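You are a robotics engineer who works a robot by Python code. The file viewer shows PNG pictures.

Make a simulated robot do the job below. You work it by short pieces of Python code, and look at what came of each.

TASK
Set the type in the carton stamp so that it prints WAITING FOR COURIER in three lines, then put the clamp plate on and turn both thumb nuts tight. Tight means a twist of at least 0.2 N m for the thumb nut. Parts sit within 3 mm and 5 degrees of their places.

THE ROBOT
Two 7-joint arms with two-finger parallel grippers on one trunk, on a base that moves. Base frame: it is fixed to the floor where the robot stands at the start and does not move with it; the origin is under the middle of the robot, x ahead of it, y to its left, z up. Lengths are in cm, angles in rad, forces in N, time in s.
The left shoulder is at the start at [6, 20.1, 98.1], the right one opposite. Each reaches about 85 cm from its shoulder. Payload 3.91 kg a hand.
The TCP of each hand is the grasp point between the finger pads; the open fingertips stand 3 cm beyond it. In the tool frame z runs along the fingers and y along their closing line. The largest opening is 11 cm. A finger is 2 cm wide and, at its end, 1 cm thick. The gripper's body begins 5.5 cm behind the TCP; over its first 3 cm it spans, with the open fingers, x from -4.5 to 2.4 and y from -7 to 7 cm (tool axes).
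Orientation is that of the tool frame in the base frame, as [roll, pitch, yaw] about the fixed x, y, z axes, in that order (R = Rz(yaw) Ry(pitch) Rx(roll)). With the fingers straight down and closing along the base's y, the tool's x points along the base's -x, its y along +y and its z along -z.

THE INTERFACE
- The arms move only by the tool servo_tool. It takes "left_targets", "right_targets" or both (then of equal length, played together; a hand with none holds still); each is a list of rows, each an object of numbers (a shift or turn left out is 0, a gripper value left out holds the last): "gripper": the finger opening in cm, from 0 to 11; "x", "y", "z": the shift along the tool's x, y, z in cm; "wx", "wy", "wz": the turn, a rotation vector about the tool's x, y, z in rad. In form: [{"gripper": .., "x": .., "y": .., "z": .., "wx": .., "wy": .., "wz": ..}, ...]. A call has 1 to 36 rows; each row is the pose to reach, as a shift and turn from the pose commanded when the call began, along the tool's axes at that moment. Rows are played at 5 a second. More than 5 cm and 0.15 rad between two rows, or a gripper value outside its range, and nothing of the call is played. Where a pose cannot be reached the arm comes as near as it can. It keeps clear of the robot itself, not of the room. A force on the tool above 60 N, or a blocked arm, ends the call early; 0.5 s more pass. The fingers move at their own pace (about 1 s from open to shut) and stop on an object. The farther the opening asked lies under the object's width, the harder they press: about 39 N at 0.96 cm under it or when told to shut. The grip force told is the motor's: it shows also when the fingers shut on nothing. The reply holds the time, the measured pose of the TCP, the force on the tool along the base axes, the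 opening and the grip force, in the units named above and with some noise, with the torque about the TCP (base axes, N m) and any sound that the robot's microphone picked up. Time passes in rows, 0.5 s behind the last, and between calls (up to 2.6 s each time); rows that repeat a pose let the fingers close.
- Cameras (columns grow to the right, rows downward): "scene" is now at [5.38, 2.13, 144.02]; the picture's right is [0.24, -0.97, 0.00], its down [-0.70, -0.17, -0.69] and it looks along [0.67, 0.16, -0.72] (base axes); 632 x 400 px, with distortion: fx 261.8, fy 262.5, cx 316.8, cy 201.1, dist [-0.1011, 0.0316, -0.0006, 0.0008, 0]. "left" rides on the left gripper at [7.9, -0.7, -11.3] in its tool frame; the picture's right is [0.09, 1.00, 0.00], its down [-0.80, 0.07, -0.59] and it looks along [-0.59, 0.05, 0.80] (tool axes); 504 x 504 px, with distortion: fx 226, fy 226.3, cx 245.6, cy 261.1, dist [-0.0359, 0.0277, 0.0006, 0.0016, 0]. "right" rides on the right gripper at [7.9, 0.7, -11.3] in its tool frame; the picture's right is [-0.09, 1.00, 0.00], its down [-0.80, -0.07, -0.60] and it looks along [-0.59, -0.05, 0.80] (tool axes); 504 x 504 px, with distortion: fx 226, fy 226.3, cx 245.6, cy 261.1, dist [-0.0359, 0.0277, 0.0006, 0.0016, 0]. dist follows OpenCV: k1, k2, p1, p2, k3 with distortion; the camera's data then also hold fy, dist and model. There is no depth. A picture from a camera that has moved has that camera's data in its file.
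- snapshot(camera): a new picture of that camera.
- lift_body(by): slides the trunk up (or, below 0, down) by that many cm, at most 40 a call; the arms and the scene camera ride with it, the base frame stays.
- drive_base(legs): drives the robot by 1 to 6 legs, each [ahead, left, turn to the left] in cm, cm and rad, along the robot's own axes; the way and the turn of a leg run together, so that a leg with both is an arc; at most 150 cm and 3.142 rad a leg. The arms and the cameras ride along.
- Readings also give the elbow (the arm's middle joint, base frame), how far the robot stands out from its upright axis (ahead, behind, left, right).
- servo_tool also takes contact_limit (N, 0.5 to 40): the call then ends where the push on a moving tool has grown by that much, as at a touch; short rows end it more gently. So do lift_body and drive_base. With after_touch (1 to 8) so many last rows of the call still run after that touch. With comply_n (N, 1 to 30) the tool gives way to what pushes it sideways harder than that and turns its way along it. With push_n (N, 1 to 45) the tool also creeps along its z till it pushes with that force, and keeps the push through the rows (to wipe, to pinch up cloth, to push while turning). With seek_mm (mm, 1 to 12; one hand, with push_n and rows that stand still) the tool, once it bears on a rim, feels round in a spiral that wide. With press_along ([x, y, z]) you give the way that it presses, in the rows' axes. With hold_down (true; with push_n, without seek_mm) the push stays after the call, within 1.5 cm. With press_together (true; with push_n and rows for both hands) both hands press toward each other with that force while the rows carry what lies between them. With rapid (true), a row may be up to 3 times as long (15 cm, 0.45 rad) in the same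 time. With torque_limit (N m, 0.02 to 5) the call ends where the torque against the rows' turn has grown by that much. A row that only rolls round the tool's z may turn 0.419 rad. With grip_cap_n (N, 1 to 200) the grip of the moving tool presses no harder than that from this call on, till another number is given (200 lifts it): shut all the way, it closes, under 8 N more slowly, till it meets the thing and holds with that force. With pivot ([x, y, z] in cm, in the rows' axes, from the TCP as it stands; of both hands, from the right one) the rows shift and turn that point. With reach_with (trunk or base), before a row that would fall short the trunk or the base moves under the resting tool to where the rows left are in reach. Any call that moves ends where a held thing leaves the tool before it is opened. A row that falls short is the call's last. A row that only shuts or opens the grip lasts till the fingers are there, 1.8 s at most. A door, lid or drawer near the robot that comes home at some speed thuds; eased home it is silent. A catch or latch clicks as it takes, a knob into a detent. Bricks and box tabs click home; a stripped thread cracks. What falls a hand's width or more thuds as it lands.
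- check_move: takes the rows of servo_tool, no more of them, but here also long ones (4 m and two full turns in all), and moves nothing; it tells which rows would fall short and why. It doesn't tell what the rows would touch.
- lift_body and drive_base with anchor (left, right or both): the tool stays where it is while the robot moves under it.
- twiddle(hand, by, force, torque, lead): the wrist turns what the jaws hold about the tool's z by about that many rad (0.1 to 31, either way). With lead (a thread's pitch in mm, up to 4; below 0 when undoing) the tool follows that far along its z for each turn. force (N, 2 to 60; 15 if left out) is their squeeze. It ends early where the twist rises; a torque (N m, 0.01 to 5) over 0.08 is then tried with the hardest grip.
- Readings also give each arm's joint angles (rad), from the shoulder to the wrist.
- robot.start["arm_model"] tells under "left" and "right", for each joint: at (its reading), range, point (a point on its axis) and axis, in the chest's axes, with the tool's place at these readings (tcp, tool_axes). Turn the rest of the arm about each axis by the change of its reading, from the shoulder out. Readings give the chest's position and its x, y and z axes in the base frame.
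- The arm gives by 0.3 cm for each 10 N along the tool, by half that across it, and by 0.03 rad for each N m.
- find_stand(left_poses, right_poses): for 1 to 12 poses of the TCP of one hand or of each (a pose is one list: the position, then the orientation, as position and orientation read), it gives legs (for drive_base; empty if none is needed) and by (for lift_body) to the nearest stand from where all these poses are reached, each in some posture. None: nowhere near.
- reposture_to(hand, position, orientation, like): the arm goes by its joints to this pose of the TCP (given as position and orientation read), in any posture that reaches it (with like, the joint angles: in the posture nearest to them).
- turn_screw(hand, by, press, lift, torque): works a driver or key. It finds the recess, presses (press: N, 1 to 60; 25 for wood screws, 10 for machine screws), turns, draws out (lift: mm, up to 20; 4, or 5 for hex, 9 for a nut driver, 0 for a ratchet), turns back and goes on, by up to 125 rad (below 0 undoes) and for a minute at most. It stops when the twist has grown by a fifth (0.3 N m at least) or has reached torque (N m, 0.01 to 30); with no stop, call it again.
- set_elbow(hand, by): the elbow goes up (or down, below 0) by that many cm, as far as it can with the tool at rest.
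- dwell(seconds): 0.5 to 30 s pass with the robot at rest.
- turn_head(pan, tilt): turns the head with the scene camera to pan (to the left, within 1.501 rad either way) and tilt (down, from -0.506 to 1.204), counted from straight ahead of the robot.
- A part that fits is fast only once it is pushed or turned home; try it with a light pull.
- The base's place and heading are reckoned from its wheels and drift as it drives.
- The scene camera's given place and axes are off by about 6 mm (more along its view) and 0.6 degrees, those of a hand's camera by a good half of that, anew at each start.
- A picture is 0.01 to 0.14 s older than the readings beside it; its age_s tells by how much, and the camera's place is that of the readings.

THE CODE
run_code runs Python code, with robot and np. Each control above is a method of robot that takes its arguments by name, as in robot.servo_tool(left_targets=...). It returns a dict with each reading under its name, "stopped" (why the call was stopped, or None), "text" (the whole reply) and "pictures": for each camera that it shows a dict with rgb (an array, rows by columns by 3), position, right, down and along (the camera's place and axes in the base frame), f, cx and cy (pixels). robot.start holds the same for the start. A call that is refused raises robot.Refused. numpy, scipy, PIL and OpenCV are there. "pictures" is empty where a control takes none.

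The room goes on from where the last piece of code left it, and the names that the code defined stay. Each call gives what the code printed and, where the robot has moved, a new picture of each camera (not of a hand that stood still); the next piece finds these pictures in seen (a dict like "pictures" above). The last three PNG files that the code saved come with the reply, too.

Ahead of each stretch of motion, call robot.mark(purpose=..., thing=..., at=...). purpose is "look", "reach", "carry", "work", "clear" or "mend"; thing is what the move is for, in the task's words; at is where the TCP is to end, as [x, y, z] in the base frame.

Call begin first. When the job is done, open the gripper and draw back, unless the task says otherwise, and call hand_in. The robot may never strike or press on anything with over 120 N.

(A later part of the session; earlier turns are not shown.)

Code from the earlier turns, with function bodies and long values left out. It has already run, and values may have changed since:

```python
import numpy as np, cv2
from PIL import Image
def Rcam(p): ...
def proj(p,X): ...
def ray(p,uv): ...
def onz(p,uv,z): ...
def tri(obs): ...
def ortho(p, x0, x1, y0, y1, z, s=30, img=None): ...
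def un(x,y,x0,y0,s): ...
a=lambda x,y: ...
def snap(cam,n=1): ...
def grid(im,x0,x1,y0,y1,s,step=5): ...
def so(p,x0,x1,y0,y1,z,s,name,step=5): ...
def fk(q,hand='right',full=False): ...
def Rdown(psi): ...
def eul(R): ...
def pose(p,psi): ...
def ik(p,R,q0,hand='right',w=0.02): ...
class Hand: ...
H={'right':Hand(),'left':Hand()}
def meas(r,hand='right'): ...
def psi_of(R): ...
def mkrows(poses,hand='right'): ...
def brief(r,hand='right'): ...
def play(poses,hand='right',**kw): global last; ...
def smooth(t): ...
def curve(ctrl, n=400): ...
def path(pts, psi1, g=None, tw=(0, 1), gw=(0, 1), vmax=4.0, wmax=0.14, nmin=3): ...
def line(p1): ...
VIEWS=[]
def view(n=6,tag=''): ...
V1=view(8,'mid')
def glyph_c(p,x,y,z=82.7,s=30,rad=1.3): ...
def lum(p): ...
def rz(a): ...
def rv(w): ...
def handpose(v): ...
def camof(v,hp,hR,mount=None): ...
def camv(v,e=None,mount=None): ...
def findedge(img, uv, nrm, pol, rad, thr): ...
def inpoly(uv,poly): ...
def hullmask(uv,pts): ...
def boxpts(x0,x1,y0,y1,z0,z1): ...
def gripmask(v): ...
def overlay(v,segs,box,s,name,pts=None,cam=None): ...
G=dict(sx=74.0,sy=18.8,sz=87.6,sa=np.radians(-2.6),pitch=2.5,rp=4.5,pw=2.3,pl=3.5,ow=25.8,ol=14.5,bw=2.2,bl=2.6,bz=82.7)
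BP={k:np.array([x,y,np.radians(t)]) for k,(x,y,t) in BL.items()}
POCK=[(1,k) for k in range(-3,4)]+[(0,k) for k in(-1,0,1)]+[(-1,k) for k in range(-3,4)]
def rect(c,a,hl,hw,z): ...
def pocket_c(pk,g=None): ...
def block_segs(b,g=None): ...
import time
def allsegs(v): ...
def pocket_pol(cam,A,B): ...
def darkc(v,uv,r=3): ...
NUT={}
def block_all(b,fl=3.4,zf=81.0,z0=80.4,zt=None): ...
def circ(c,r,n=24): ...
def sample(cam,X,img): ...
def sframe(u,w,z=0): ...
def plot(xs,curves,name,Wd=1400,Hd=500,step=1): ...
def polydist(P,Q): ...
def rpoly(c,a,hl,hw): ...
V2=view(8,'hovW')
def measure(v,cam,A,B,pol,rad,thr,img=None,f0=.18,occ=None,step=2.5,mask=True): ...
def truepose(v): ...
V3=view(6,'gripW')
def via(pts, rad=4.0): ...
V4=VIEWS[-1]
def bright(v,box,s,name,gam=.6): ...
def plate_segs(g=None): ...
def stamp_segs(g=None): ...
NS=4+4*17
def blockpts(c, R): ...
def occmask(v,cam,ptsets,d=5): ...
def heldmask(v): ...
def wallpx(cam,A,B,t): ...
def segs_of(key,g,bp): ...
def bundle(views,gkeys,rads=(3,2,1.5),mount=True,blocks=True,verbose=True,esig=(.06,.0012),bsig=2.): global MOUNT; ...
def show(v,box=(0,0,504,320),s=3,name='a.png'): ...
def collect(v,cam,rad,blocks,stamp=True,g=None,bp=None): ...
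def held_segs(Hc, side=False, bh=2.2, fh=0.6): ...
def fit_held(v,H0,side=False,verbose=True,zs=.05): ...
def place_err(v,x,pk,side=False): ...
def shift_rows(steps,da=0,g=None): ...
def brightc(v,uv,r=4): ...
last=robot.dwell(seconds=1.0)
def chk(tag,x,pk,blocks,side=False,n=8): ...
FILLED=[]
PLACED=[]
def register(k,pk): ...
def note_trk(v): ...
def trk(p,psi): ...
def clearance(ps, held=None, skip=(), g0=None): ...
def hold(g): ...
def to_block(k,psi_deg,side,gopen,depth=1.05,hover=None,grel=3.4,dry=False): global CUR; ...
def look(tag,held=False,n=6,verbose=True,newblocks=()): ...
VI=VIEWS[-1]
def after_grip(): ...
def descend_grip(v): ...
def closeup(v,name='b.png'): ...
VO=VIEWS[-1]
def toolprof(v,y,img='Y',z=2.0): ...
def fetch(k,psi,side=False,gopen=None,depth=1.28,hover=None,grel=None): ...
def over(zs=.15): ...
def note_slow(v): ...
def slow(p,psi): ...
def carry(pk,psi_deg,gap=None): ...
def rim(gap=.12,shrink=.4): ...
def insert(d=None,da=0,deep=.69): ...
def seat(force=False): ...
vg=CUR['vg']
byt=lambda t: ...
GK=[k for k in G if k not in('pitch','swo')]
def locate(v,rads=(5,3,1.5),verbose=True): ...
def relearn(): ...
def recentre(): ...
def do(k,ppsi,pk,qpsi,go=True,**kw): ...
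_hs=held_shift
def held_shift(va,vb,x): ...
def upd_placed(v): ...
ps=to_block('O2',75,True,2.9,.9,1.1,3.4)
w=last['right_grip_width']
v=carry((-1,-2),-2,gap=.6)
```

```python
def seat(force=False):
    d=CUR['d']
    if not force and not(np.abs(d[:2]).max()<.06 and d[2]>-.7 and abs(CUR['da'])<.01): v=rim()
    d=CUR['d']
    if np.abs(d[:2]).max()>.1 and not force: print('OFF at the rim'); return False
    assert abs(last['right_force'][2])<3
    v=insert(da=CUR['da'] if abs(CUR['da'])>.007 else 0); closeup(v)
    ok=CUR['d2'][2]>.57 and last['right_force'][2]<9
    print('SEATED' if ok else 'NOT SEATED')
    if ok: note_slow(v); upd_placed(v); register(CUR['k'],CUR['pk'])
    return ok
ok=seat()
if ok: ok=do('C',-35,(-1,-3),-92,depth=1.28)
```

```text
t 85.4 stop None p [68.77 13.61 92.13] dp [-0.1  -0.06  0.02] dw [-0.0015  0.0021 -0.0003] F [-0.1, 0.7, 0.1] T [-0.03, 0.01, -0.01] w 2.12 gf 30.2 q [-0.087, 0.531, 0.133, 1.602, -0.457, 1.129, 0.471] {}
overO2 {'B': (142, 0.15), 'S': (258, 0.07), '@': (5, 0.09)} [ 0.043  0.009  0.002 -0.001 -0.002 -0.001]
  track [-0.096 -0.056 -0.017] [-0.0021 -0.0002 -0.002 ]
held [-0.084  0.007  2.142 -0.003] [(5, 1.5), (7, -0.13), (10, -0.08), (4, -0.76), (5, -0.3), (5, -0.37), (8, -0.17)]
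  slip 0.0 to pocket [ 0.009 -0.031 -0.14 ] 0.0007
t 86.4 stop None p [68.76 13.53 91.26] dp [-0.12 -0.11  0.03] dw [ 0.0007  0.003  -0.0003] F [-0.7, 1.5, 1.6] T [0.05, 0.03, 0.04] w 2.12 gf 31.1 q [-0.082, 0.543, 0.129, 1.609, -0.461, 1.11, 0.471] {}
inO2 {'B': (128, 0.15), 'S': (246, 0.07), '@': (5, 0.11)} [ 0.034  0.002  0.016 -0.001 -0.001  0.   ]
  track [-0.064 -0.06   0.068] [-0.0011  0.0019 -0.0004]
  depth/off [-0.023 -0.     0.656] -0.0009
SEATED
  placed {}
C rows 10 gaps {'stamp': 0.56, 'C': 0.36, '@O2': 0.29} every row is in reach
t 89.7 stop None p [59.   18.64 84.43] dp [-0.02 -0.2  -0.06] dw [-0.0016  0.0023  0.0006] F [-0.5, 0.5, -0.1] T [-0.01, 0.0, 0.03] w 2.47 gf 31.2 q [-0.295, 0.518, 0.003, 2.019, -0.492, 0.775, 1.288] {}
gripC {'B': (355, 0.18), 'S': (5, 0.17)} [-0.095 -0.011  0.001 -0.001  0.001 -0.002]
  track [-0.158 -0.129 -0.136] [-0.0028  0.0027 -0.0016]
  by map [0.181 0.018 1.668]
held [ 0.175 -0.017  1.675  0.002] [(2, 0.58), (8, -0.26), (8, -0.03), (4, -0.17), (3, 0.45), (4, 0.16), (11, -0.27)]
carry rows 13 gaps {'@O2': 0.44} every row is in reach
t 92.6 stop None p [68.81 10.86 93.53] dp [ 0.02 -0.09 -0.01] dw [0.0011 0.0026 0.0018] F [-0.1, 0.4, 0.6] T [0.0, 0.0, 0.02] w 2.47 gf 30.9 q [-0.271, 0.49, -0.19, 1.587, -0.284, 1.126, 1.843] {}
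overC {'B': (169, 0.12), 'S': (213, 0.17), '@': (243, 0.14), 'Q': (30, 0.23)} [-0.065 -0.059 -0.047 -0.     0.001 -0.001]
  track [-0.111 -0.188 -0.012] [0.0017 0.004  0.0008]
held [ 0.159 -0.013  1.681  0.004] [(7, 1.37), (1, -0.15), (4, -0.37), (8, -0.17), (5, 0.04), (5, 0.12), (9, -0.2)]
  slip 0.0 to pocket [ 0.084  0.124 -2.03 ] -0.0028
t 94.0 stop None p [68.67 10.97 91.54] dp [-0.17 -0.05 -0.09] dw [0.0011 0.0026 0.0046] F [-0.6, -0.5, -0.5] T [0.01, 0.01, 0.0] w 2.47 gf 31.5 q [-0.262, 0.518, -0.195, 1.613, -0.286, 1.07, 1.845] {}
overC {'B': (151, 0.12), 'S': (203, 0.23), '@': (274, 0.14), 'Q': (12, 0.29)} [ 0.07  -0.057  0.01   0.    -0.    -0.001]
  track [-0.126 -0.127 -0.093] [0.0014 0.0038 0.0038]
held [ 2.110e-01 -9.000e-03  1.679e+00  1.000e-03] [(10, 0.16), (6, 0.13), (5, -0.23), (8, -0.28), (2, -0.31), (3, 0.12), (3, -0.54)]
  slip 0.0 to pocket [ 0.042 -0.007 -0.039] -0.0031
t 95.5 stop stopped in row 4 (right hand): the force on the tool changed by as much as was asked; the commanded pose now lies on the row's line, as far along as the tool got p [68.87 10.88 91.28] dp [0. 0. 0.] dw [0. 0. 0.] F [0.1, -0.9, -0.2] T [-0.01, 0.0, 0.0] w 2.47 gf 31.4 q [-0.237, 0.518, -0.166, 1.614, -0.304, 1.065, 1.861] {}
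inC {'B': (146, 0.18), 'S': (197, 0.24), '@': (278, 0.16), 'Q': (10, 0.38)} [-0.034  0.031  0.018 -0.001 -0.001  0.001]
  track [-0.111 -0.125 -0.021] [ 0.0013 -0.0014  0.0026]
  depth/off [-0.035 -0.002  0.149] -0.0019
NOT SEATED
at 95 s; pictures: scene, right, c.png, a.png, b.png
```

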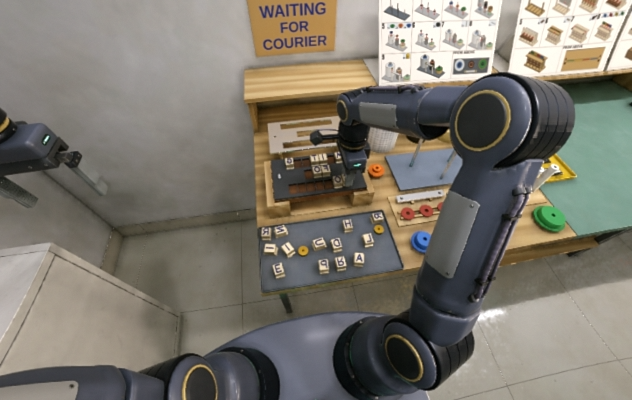

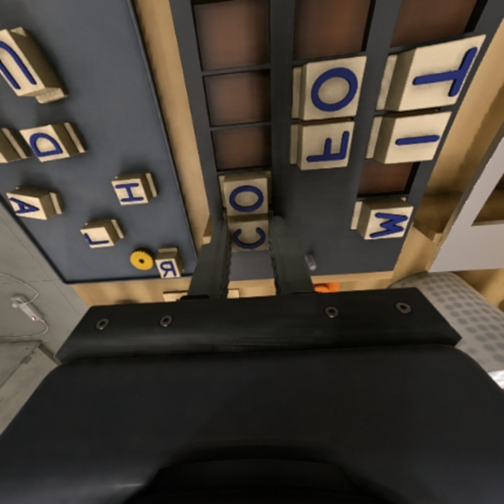

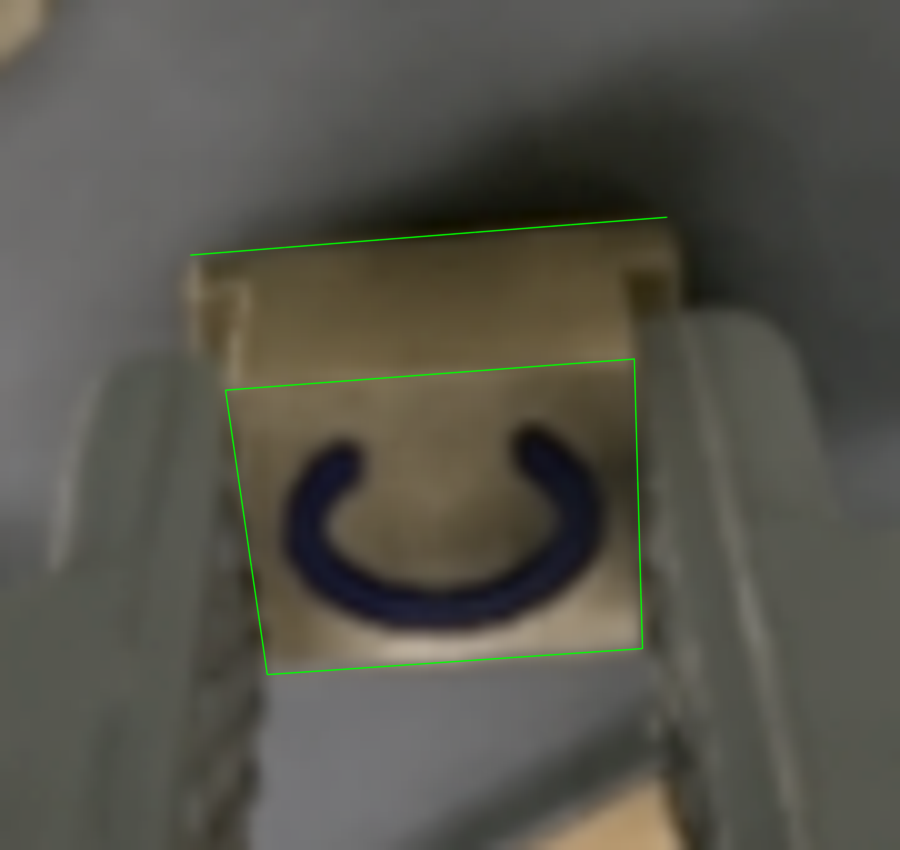

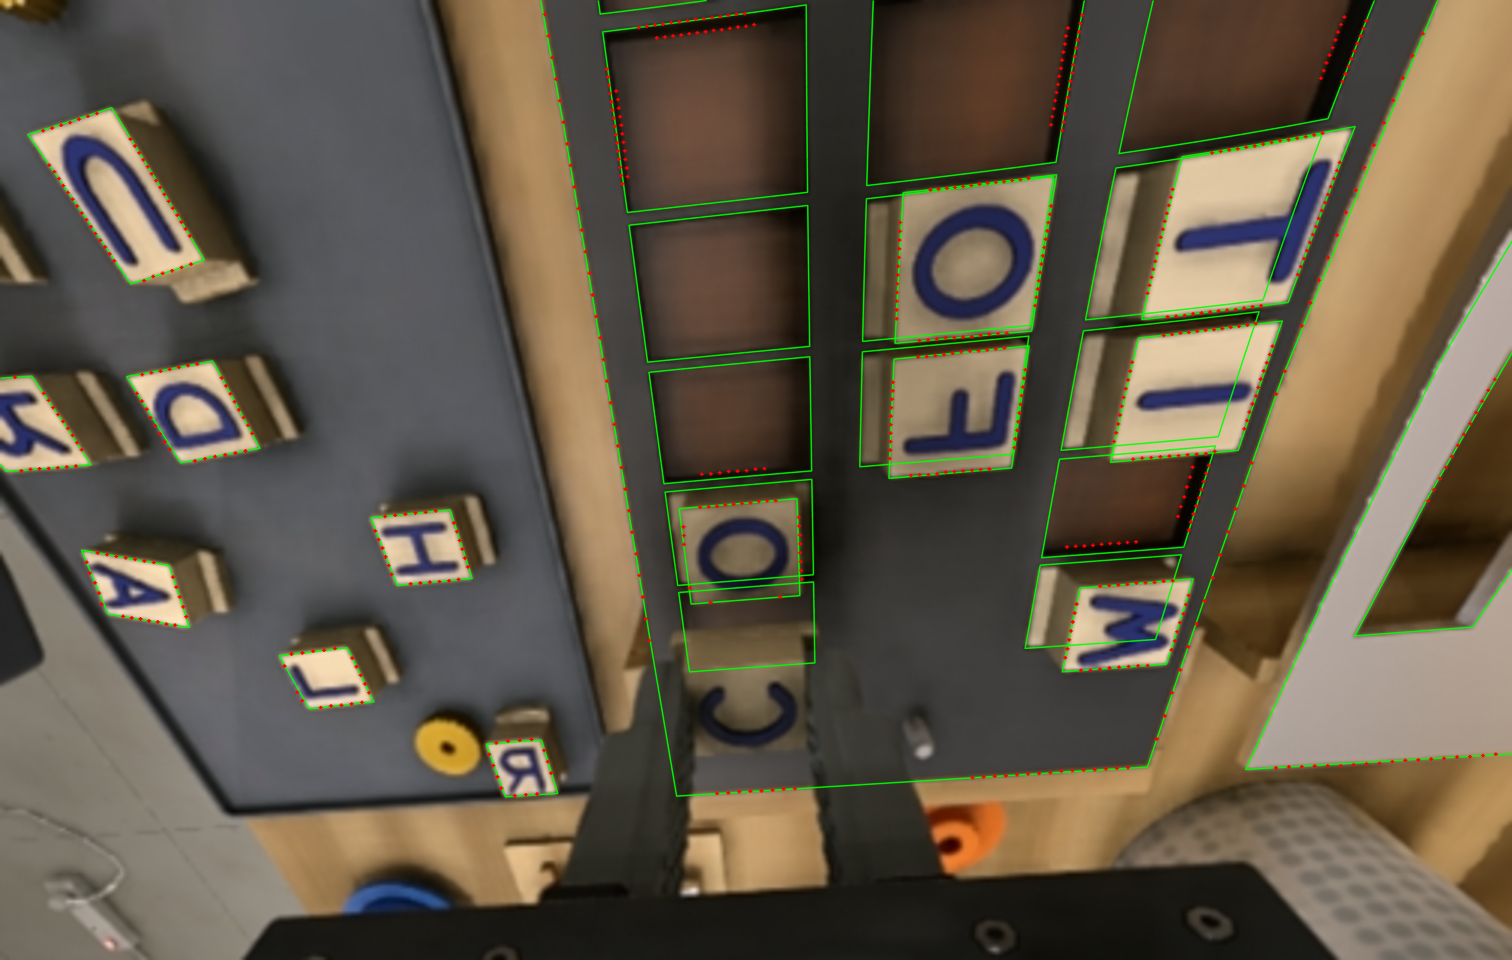

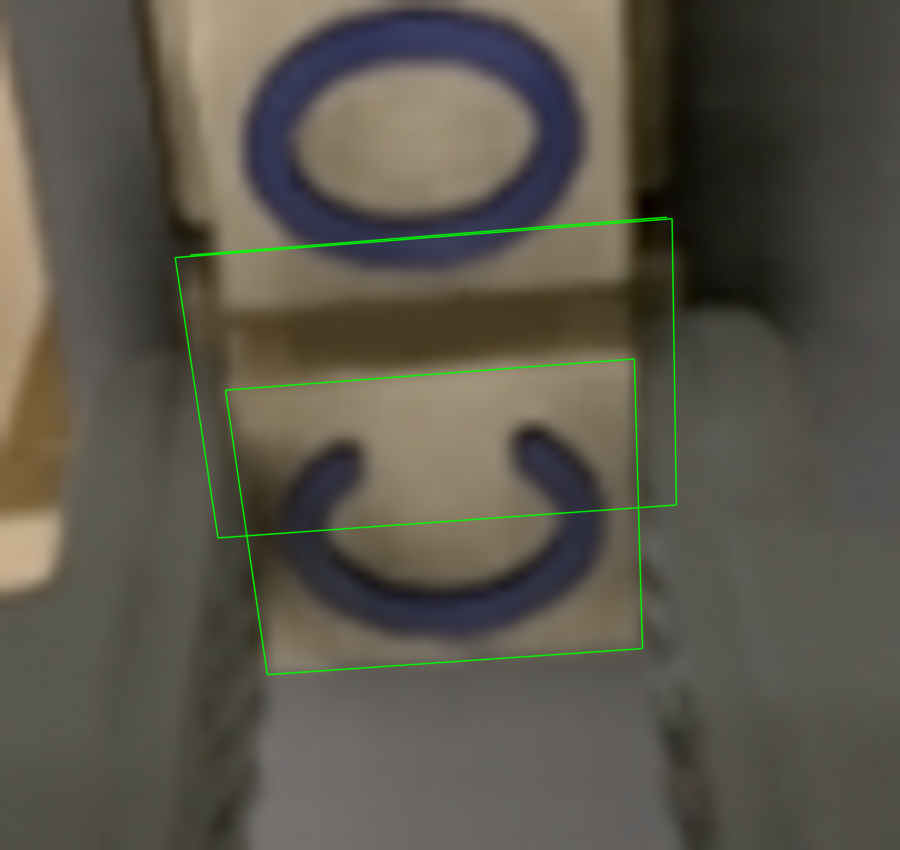

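```python
v=VIEWS[-1]
def resid(v):
    ob=locate(v); i=0
    for o in ob[0]:
        n=len(o[2]); d=v['res'][i:i+n]; i+=n
        if o[0] in 'SQ' or o[0][0]=='@':
            nm=o[1] if o[0]!='S' else (('out',o[1]%NS) if o[1]%NS<4 else (POCK[(o[1]%NS-4)//4],(o[1]%NS-4)%4,'floor' if o[1]>=NS else 'top'))
            print(o[0],nm,n,round(float(np.median(d)),2),end=' | ')
    print()
resid(v)
w=dict(v); w['blocks']=list(PLACED); w['plate']=False; locate(w); print(place_err(w,CUR['xx'],CUR['pk']))
w=dict(v); w['blocks']=[k for k in v['blocks'] if k[0]!='@']; w['stamp']=False; locate(w); print(place_err(w,CUR['xx'],CUR['pk']))
print(_hs(CUR['vg'],v,CUR['x']))
show(v,(150,0,450,300),4)
im=np.hstack([np.array(Image.fromarray(u['rgb']).crop((215,195,285,265)).resize((700,700),Image.BICUBIC)) for u in (VIEWS[-2],v)])
Image.fromarray((255*(im/255.)**.55).astype(np.uint8)).save('b.png')
```

```text
inC {'B': (146, 0.18), 'S': (197, 0.24), '@': (278, 0.16), 'Q': (10, 0.38)} [-0.034  0.031  0.018 -0.001 -0.001  0.001]
@W 0 8 0.54 | @W 1 10 0.09 | @W 2 7 -0.3 | @W 3 9 -0.07 | @I1 0 13 -0.2 | @I1 1 14 0.03 | @I1 2 12 0.19 | @I1 3 12 -0.39 | @O1 0 15 -0.25 | @O1 1 15 -0.1 | @O1 2 14 0.1 | @O1 3 13 -0.18 | @F 0 11 -0.04 | @F 1 13 -0.06 | @F 2 11 -0.03 | @F 3 11 -0.24 | @T 0 19 -0.03 | @T 1 18 -0.1 | @T 2 16 0.29 | @T 3 14 -0.05 | @O2 0 6 0.66 | @O2 1 11 -0.22 | @O2 2 6 -0.72 | S ('out', np.int64(0)) 8 0.6 | S ('out', np.int64(2)) 29 -0.24 | S ('out', np.int64(3)) 22 -0.04 | S ((1, -2), 0, 'top') 8 0.16 | S ((1, -2), 0, 'floor') 6 0.31 | S ((1, -2), 3, 'floor') 9 -0.03 | S ((1, 1), 0, 'top') 5 0.2 | S ((1, 1), 0, 'floor') 5 0.16 | S ((0, 1), 0, 'top') 13 0.17 | S ((0, 1), 0, 'floor') 12 0.21 | S ((-1, -1), 2, 'top') 10 0.19 | S ((-1, -1), 2, 'floor') 7 -0.6 | S ((-1, -1), 3, 'floor') 10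 0.21 | S ((-1, 0), 2, 'top') 13 0.28 | S ((-1, 0), 2, 'floor') 9 -0.35 | S ((-1, 1), 2, 'top') 18 0.29 | S ((-1, 1), 2, 'floor') 13 -0.24 | Q 3 9 0.35 | Q 14 1 -0.5 | 
inC {'S': (196, 0.17), '@': (278, 0.14)} [-0.042  0.042  0.039 -0.     0.001 -0.001]
(array([-0.01910005, -0.01576688,  0.12834084]), np.float64(-0.0002523978971566976))
inC {'B': (146, 0.11), 'Q': (10, 0.08)} [ 0.029  0.035  0.034 -0.     0.001  0.001]
(array([-0.09073981, -0.00781311,  0.13308666]), np.float64(-0.002400501298482016))
2.7755575615628914e-16
at 95 s; pictures: a.png, b.png
```

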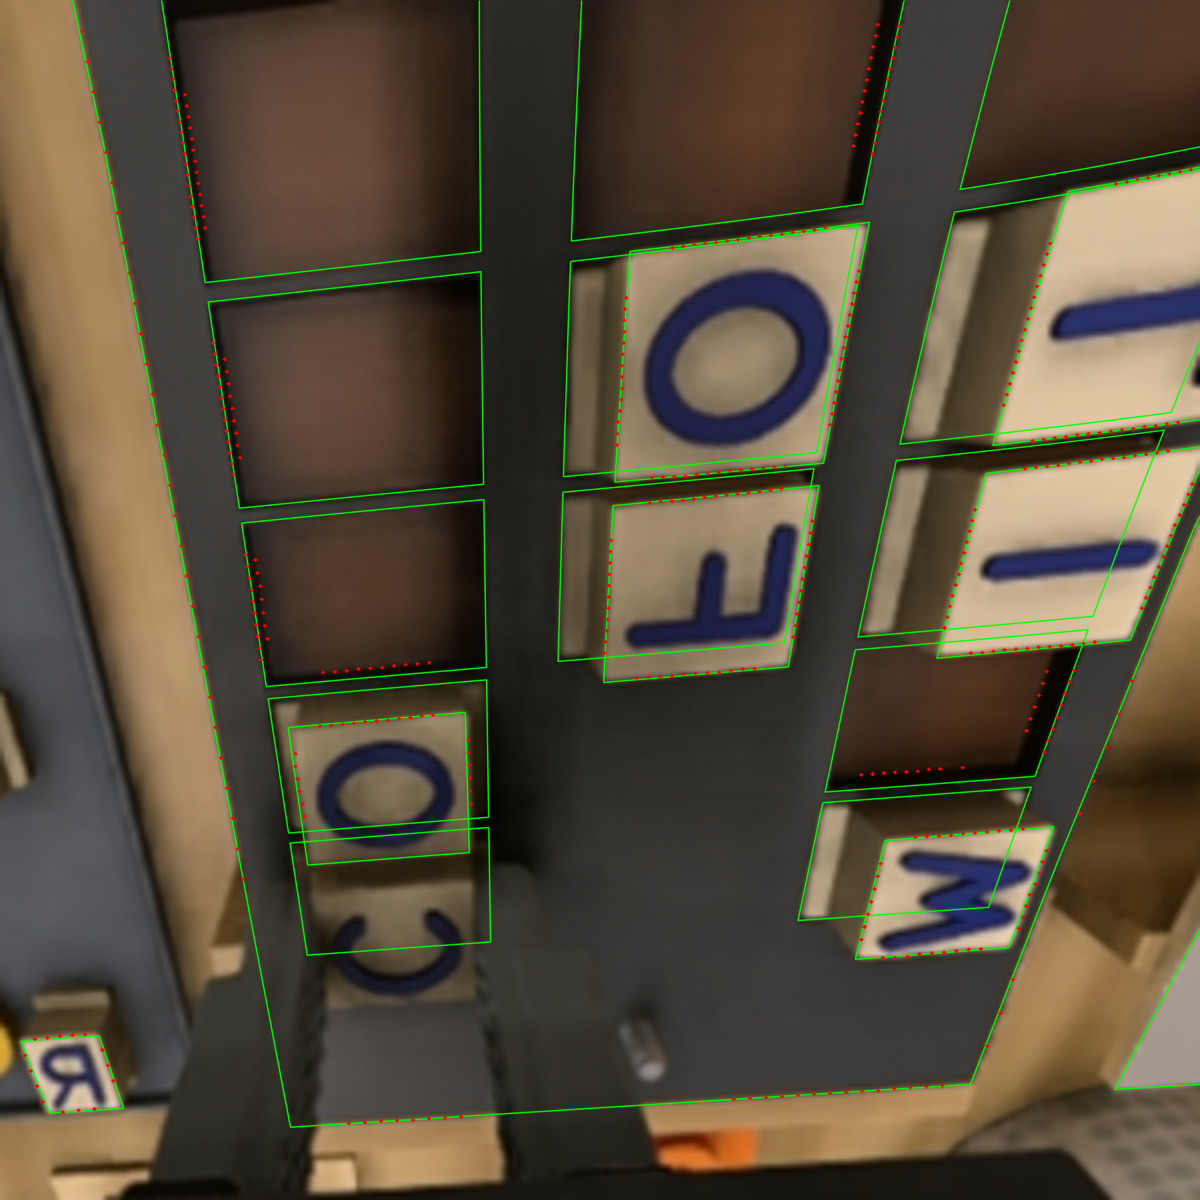

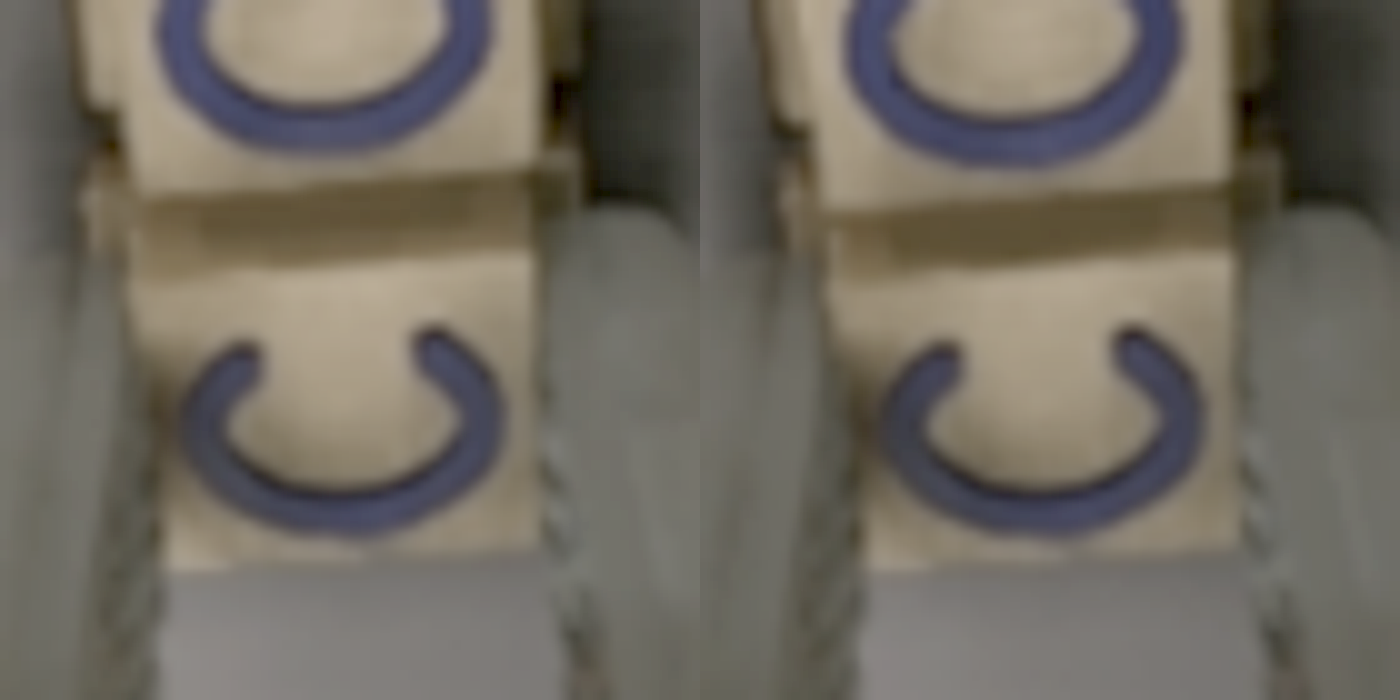

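```python
hd=H['right']; rows=shift_rows([[-.035,0,z] for z in(-.1,-.3,-.5,-.58)]); off=hd.p[2]-last['right_position'][2]
r=play(rows,contact_limit=8)
if r['stopped']: hd.p=np.r_[rows[-1][0][:2],r['right_position'][2]+off]; hd.R=rows[-1][1]
v=look('inC',held=True); print(place_err(v,CUR['xx'],CUR['pk'])); closeup(v)
```

```text
t 96.7 stop None p [68.73 10.91 91.  ] dp [-0.12 -0.1   0.21] dw [ 0.002  -0.0005  0.0016] F [-0.6, -1.1, 0.7] T [-0.02, 0.02, 0.01] w 2.47 gf 31.6 q [-0.236, 0.525, -0.168, 1.625, -0.305, 1.049, 1.862] {}
inC {'B': (144, 0.18), 'S': (216, 0.27), '@': (290, 0.16), 'Q': (8, 0.54)} [-0.019  0.026 -0.133 -0.001 -0.001  0.001]
  track [-0.145 -0.112  0.076] [ 0.0002 -0.0012  0.0031]
(array([ 0.03452131, -0.01078897,  0.63169278]), np.float64(-0.002336551260806896))
at 97 s; pictures: scene, right, b.png
```

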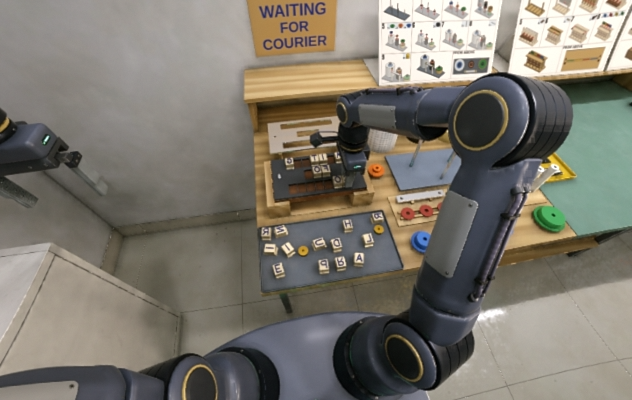

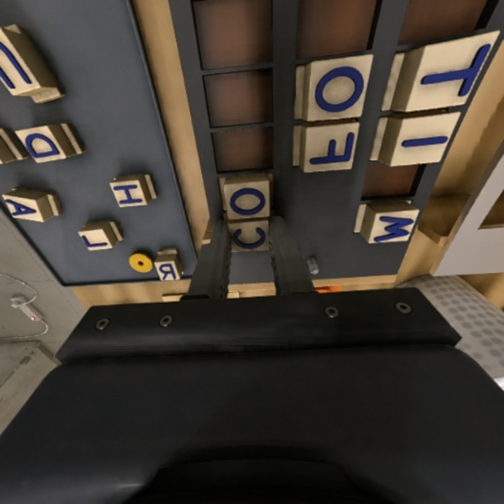

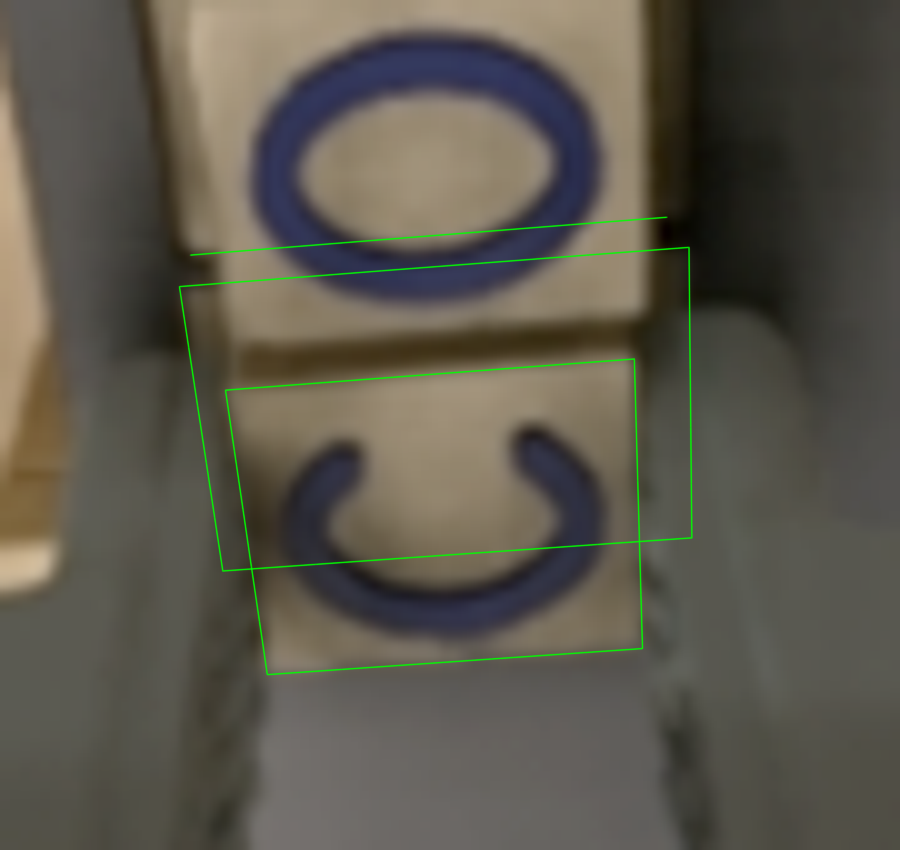

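```python
note_slow(v); upd_placed(v); register('C',(-1,-3))
KEY=[V1,V2,V4,VI,VO,byt('overO1')[0],vg,byt('inF')[0],byt('overT')[0],byt('overG')[0],byt('overO2')[0],byt('overC')[0],byt('gripG')[0]]
t0=time.time(); OB=bundle(KEY,GK,rads=(1.5,),esig=(.08,.0015)); recentre(); relearn(); print(time.time()-t0)
Y0=float(np.mean([fit_held(v,[0,0,z],s_,verbose=False)[1] for v,z,s_ in((V4,1.7,False),(vg,1.8,False),(byt('gripO1')[0],1.67,True))])); print('Y0',Y0)
for k,pk in zip(PLACED,FILLED): print(k,np.round(BP[k]-np.r_[pocket_c(pk)[:2],G['sa']],3))
```

```text
placed {'@W': [0.01, -0.02, 0.02], '@I1': [0.0, -0.04, 0.01], '@O1': [-0.05, -0.04, 0.0], '@F': [-0.04, -0.01, 0.01], '@T': [-0.02, -0.04, 0.01], '@O2': [0.04, -0.01, 0.0]}
{'sx': 73.686, 'sy': 18.351, 'sz': 87.692, 'sa': -0.041, 'pitch': 2.5, 'rp': 4.64, 'pw': 2.306, 'pl': 3.513, 'ow': 25.976, 'ol': 14.696, 'bw': 2.218, 'bl': 2.615, 'bz': 82.716, 't': 0.637, 'px': 90.908, 'py': 17.649, 'pz': 88.248, 'pa': -0.041, 'qw': 25.862, 'ql': 14.547, 's7': 17.409, 's3': 7.461, 'sl': 2.788, 'swo': 0.0, 'up': 1.452}
mount [-0.0813 -0.2788  0.0112  0.0015 -0.004  -0.0053]
mid {'B': (397, 0.12), 'S': (156, 0.08), 'Q': (1, 0.54)} [-0.089  0.04   0.08  -0.001 -0.    -0.   ]
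hovW {'B': (332, 0.09), 'S': (144, 0.06), 'Q': (1, 0.05)} [ 0.01   0.041 -0.    -0.001  0.001  0.   ]
hovP_W {'B': (120, 0.1), 'S': (173, 0.1), 'Q': (36, 0.09)} [ 0.076 -0.225 -0.023  0.001  0.    -0.   ]
hovI1 {'B': (238, 0.09), 'S': (42, 0.07)} [-0.064  0.004 -0.034 -0.     0.001  0.001]
overI1 {'S': (611, 0.08), '@': (25, 0.15), 'Q': (15, 0.17)} [ 0.056  0.033  0.043 -0.    -0.     0.   ]
overO1 {'S': (427, 0.07), '@': (12, 0.19)} [ 0.046 -0.007 -0.013 -0.001 -0.     0.001]
gripF {'B': (255, 0.1)} [-0.128 -0.11  -0.082  0.     0.     0.001]
inF {'B': (120, 0.11), 'S': (241, 0.09), '@': (77, 0.07), 'Q': (67, 0.19)} [ 0.073  0.022 -0.005  0.001  0.001 -0.001]
overT {'B': (97, 0.14), 'S': (246, 0.1), '@': (35, 0.13), 'Q': (91, 0.1)} [0.131 0.032 0.037 0.001 0.    0.002]
overG {'B': (74, 0.14), 'S': (333, 0.1), '@': (202, 0.11), 'Q': (86, 0.11)} [ 0.011  0.098  0.009  0.    -0.    -0.002]
overO2 {'B': (133, 0.11), 'S': (261, 0.07), '@': (7, 0.13)} [ 0.018  0.034  0.034 -0.    -0.     0.   ]
overC {'B': (169, 0.1), 'S': (213, 0.11), '@': (243, 0.08), 'Q': (30, 0.18)} [-0.059 -0.066 -0.044 -0.     0.001 -0.001]
gripG {'B': (157, 0.1)} [-0.081  0.106 -0.002  0.    -0.    -0.001]
[58.6 25.7 88.5] 63 [-0.26  0.06  0.03] [-0.0042 -0.0029  0.0001]
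[58.8 25.6 84.4] 62 [-0.29  0.03 -0.22] [-0.0057 -0.      0.0042]
[57.2  8.9 86.9] 88 [-0.31 -0.12 -0.14] [ 0.0013  0.0041 -0.0006]
[57.5  9.  84.7] 88 [-0.2 -0.1 -0.1] [ 0.0001  0.0012 -0.0014]
[53.1 12.7 84.4] 67 [-0.26 -0.12 -0.2 ] [ 0.0014 -0.0011 -0.0008]
[48.2  9.3 84.5] -87 [-0.27 -0.16 -0.03] [-0.0002  0.0056 -0.0018]
[47.6  5.1 84.5] 37 [-0.4  -0.25 -0.11] [-0.0032  0.0005 -0.0016]
[49.4 28.8 84.5] -64 [-0.41  0.07 -0.03] [ 0.003  -0.0013 -0.0026]
[52.2  5.3 86.9] 75 [-0.18  0.05 -0.05] [-0.0009  0.0032  0.0044]
[52.   5.1 84.8] 75 [-0.22  0.01  0.04] [-0.0008  0.0038  0.0005]
[58.9 18.7 84.4] -35 [-0.15 -0.15 -0.13] [-0.0024  0.0027 -0.0003]
[78.  10.5 91. ] 88 [-0.05 -0.08 -0.01] [ 0.0026  0.0002 -0.0026]
[78.1 15.7 91.5] -2 [-0.07 -0.1   0.04] [-0.0038 -0.0018  0.0017]
[73.5 18.4 90.8] -2 [-0.09 -0.06 -0.03] [-0.0031  0.0015  0.0003]
[73.5 16.  91. ] 88 [-0.12 -0.01  0.05] [ 0.0029 -0.0036 -0.0009]
[78.3 18.4 91. ] -92 [ 0.01 -0.1   0.05] [-0.0021 -0.0024 -0.0031]
[78.6 25.4 91. ] 88 [-0.05  0.05  0.02] [-0.0023  0.0026  0.0021]
[68.8 13.6 91.3] -2 [-0.06 -0.07  0.07] [-0.0006  0.0023 -0.0002]
[68.8 10.9 91.3] -92 [-0.1  -0.13 -0.03] [ 0.0011 -0.0013  0.0028]
[68.7 10.9 90.9] -92 [-0.13 -0.12  0.07] [ 0.0001 -0.0009  0.0033]
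34.09521222114563
Y0 -0.013566856260173156
@W [ 0.001 -0.029  0.01 ]
@I1 [ 0.013 -0.041  0.004]
@O1 [-0.036 -0.032 -0.003]
@F [-0.038 -0.005  0.006]
@T [-0.007 -0.037  0.004]
@G [ 0.002  0.01  -0.001]
@O2 [ 0.029 -0.005  0.009]
@C [-0.01   0.017 -0.001]
at 97 s; pictures: none, as the robot has not moved
```

```python
def insert(d=None,da=0,deep=.74):
    d=CUR['d'].copy() if d is None else np.array(d); d[1]+=.012; g=-d[2]; hd=H['right']
    zs=([-max(g-.06,.03)] if (g>.25 or np.abs(d[:2]).max()>.04) else [])+[-(g+.2),-(g+.5),-(g+deep)]
    rows=shift_rows([[d[0],d[1],z] for z in zs],da); off=hd.p[2]-last['right_position'][2]
    r=play(rows,contact_limit=10)
    if r['stopped']: hd.p=np.r_[rows[-1][0][:2],r['right_position'][2]+off]; hd.R=rows[-1][1]; hd.psi=hd.psi_to
    v=look('in'+CUR['k'],held=True); d2,da2=place_err(v,CUR['xx'],CUR['pk']); print('  depth/off',np.round(d2,3),round(da2,4))
    CUR['vin']=v; CUR['d2']=d2
    return v
ok=do('E',-82,(-1,2),88,depth=1.28)
if ok: ok=do('A',72,(1,-2),88,depth=1.25)
```

```text
E rows 13 gaps {'stamp': 0.1, 'E': 0.27, '@O2': 0.44, '@C': 0.28} every row is in reach
t 100.8 stop None p [49.76 33.35 84.62] dp [0.01 0.08 0.13] dw [-0.0012  0.0014 -0.0037] F [0.3, -0.2, 0.1] T [0.02, 0.0, 0.04] w 2.47 gf 31.0 q [-0.812, 0.648, -0.031, 2.054, -0.347, 0.724, 2.519] {}
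gripE {'B': (89, 0.11)} [-0.139  0.056 -0.078 -0.     0.001  0.001]
  track [-0.205  0.153 -0.002] [-0.0009  0.0017 -0.0016]
  by map [-0.121 -0.158  1.774]
held [-0.113 -0.019  1.767 -0.004] [(8, 0.39), (10, 0.11), (3, 0.21), (8, 0.19), (5, 0.42), (3, 0.04), (9, -0.26)]
carry rows 27 gaps {'stamp': 0.29} every row is in reach
t 106.6 stop None p [69.35 23.31 92.02] dp [ 0.04 -0.14 -0.01] dw [-0.0009  0.0016 -0.0072] F [-1.3, 0.4, -0.2] T [0.01, -0.03, 0.02] w 2.47 gf 31.2 q [-0.052, 0.714, 0.496, 1.504, -0.667, 1.25, -0.752] {}
overE {'B': (178, 0.11), 'S': (246, 0.16), '@': (255, 0.17), 'Q': (19, 0.36)} [-0.033  0.1    0.072  0.001 -0.002 -0.   ]
  track [-0.061  0.085  0.001] [-0.0001  0.0011 -0.0064]
held [-0.11  -0.008  1.771  0.002] [(5, 0.94), (10, 0.02), (8, 0.01), (8, 0.0), (5, -0.08), (5, -0.14), (13, -0.04)]
  slip 0.0 to pocket [-0.017 -0.11  -0.424] 0.0065
t 107.4 stop None p [69.31 23.24 91.78] dp [ 0.01 -0.14  0.05] dw [ 0.0002  0.0046 -0.0037] F [0.2, 0.0, -0.1] T [-0.01, -0.01, -0.02] w 2.47 gf 31.3 q [-0.047, 0.712, 0.497, 1.511, -0.668, 1.244, -0.761] {}
overE {'B': (173, 0.11), 'S': (244, 0.15), '@': (257, 0.16), 'Q': (18, 0.32)} [-0.09   0.116  0.022  0.    -0.002  0.   ]
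  track [-0.131 -0.012  0.116] [-0.0004  0.002  -0.0037]
held [-0.11  -0.006  1.769 -0.   ] [(5, 0.92), (10, -0.04), (8, 0.05), (8, 0.12), (5, 0.01), (5, -0.0), (13, -0.12)]
  slip 0.0 to pocket [ 0.066  0.054 -0.235] -0.0026
t 108.7 stop stopped in row 4 (right hand): the force on the tool changed by as much as was asked; the commanded pose now lies on the row's line, as far along as the tool got p [69.28 23.36 91.48] dp [0. 0. 0.] dw [0. 0. 0.] F [0.5, 0.1, -0.7] T [-0.01, -0.03, -0.04] w 2.47 gf 31.4 q [-0.035, 0.723, 0.517, 1.513, -0.686, 1.246, -0.749] {}
inE {'B': (172, 0.12), 'S': (262, 0.16), '@': (260, 0.17), 'Q': (17, 0.28)} [-0.083  0.074  0.009  0.001 -0.002 -0.001]
  track [-0.164  0.009  0.04 ] [-0.0012  0.0019 -0.0043]
  depth/off [ 0.033 -0.03   0.142] -0.0021
NOT SEATED
at 109 s; pictures: scene, right, c.png, a.png, b.png
```

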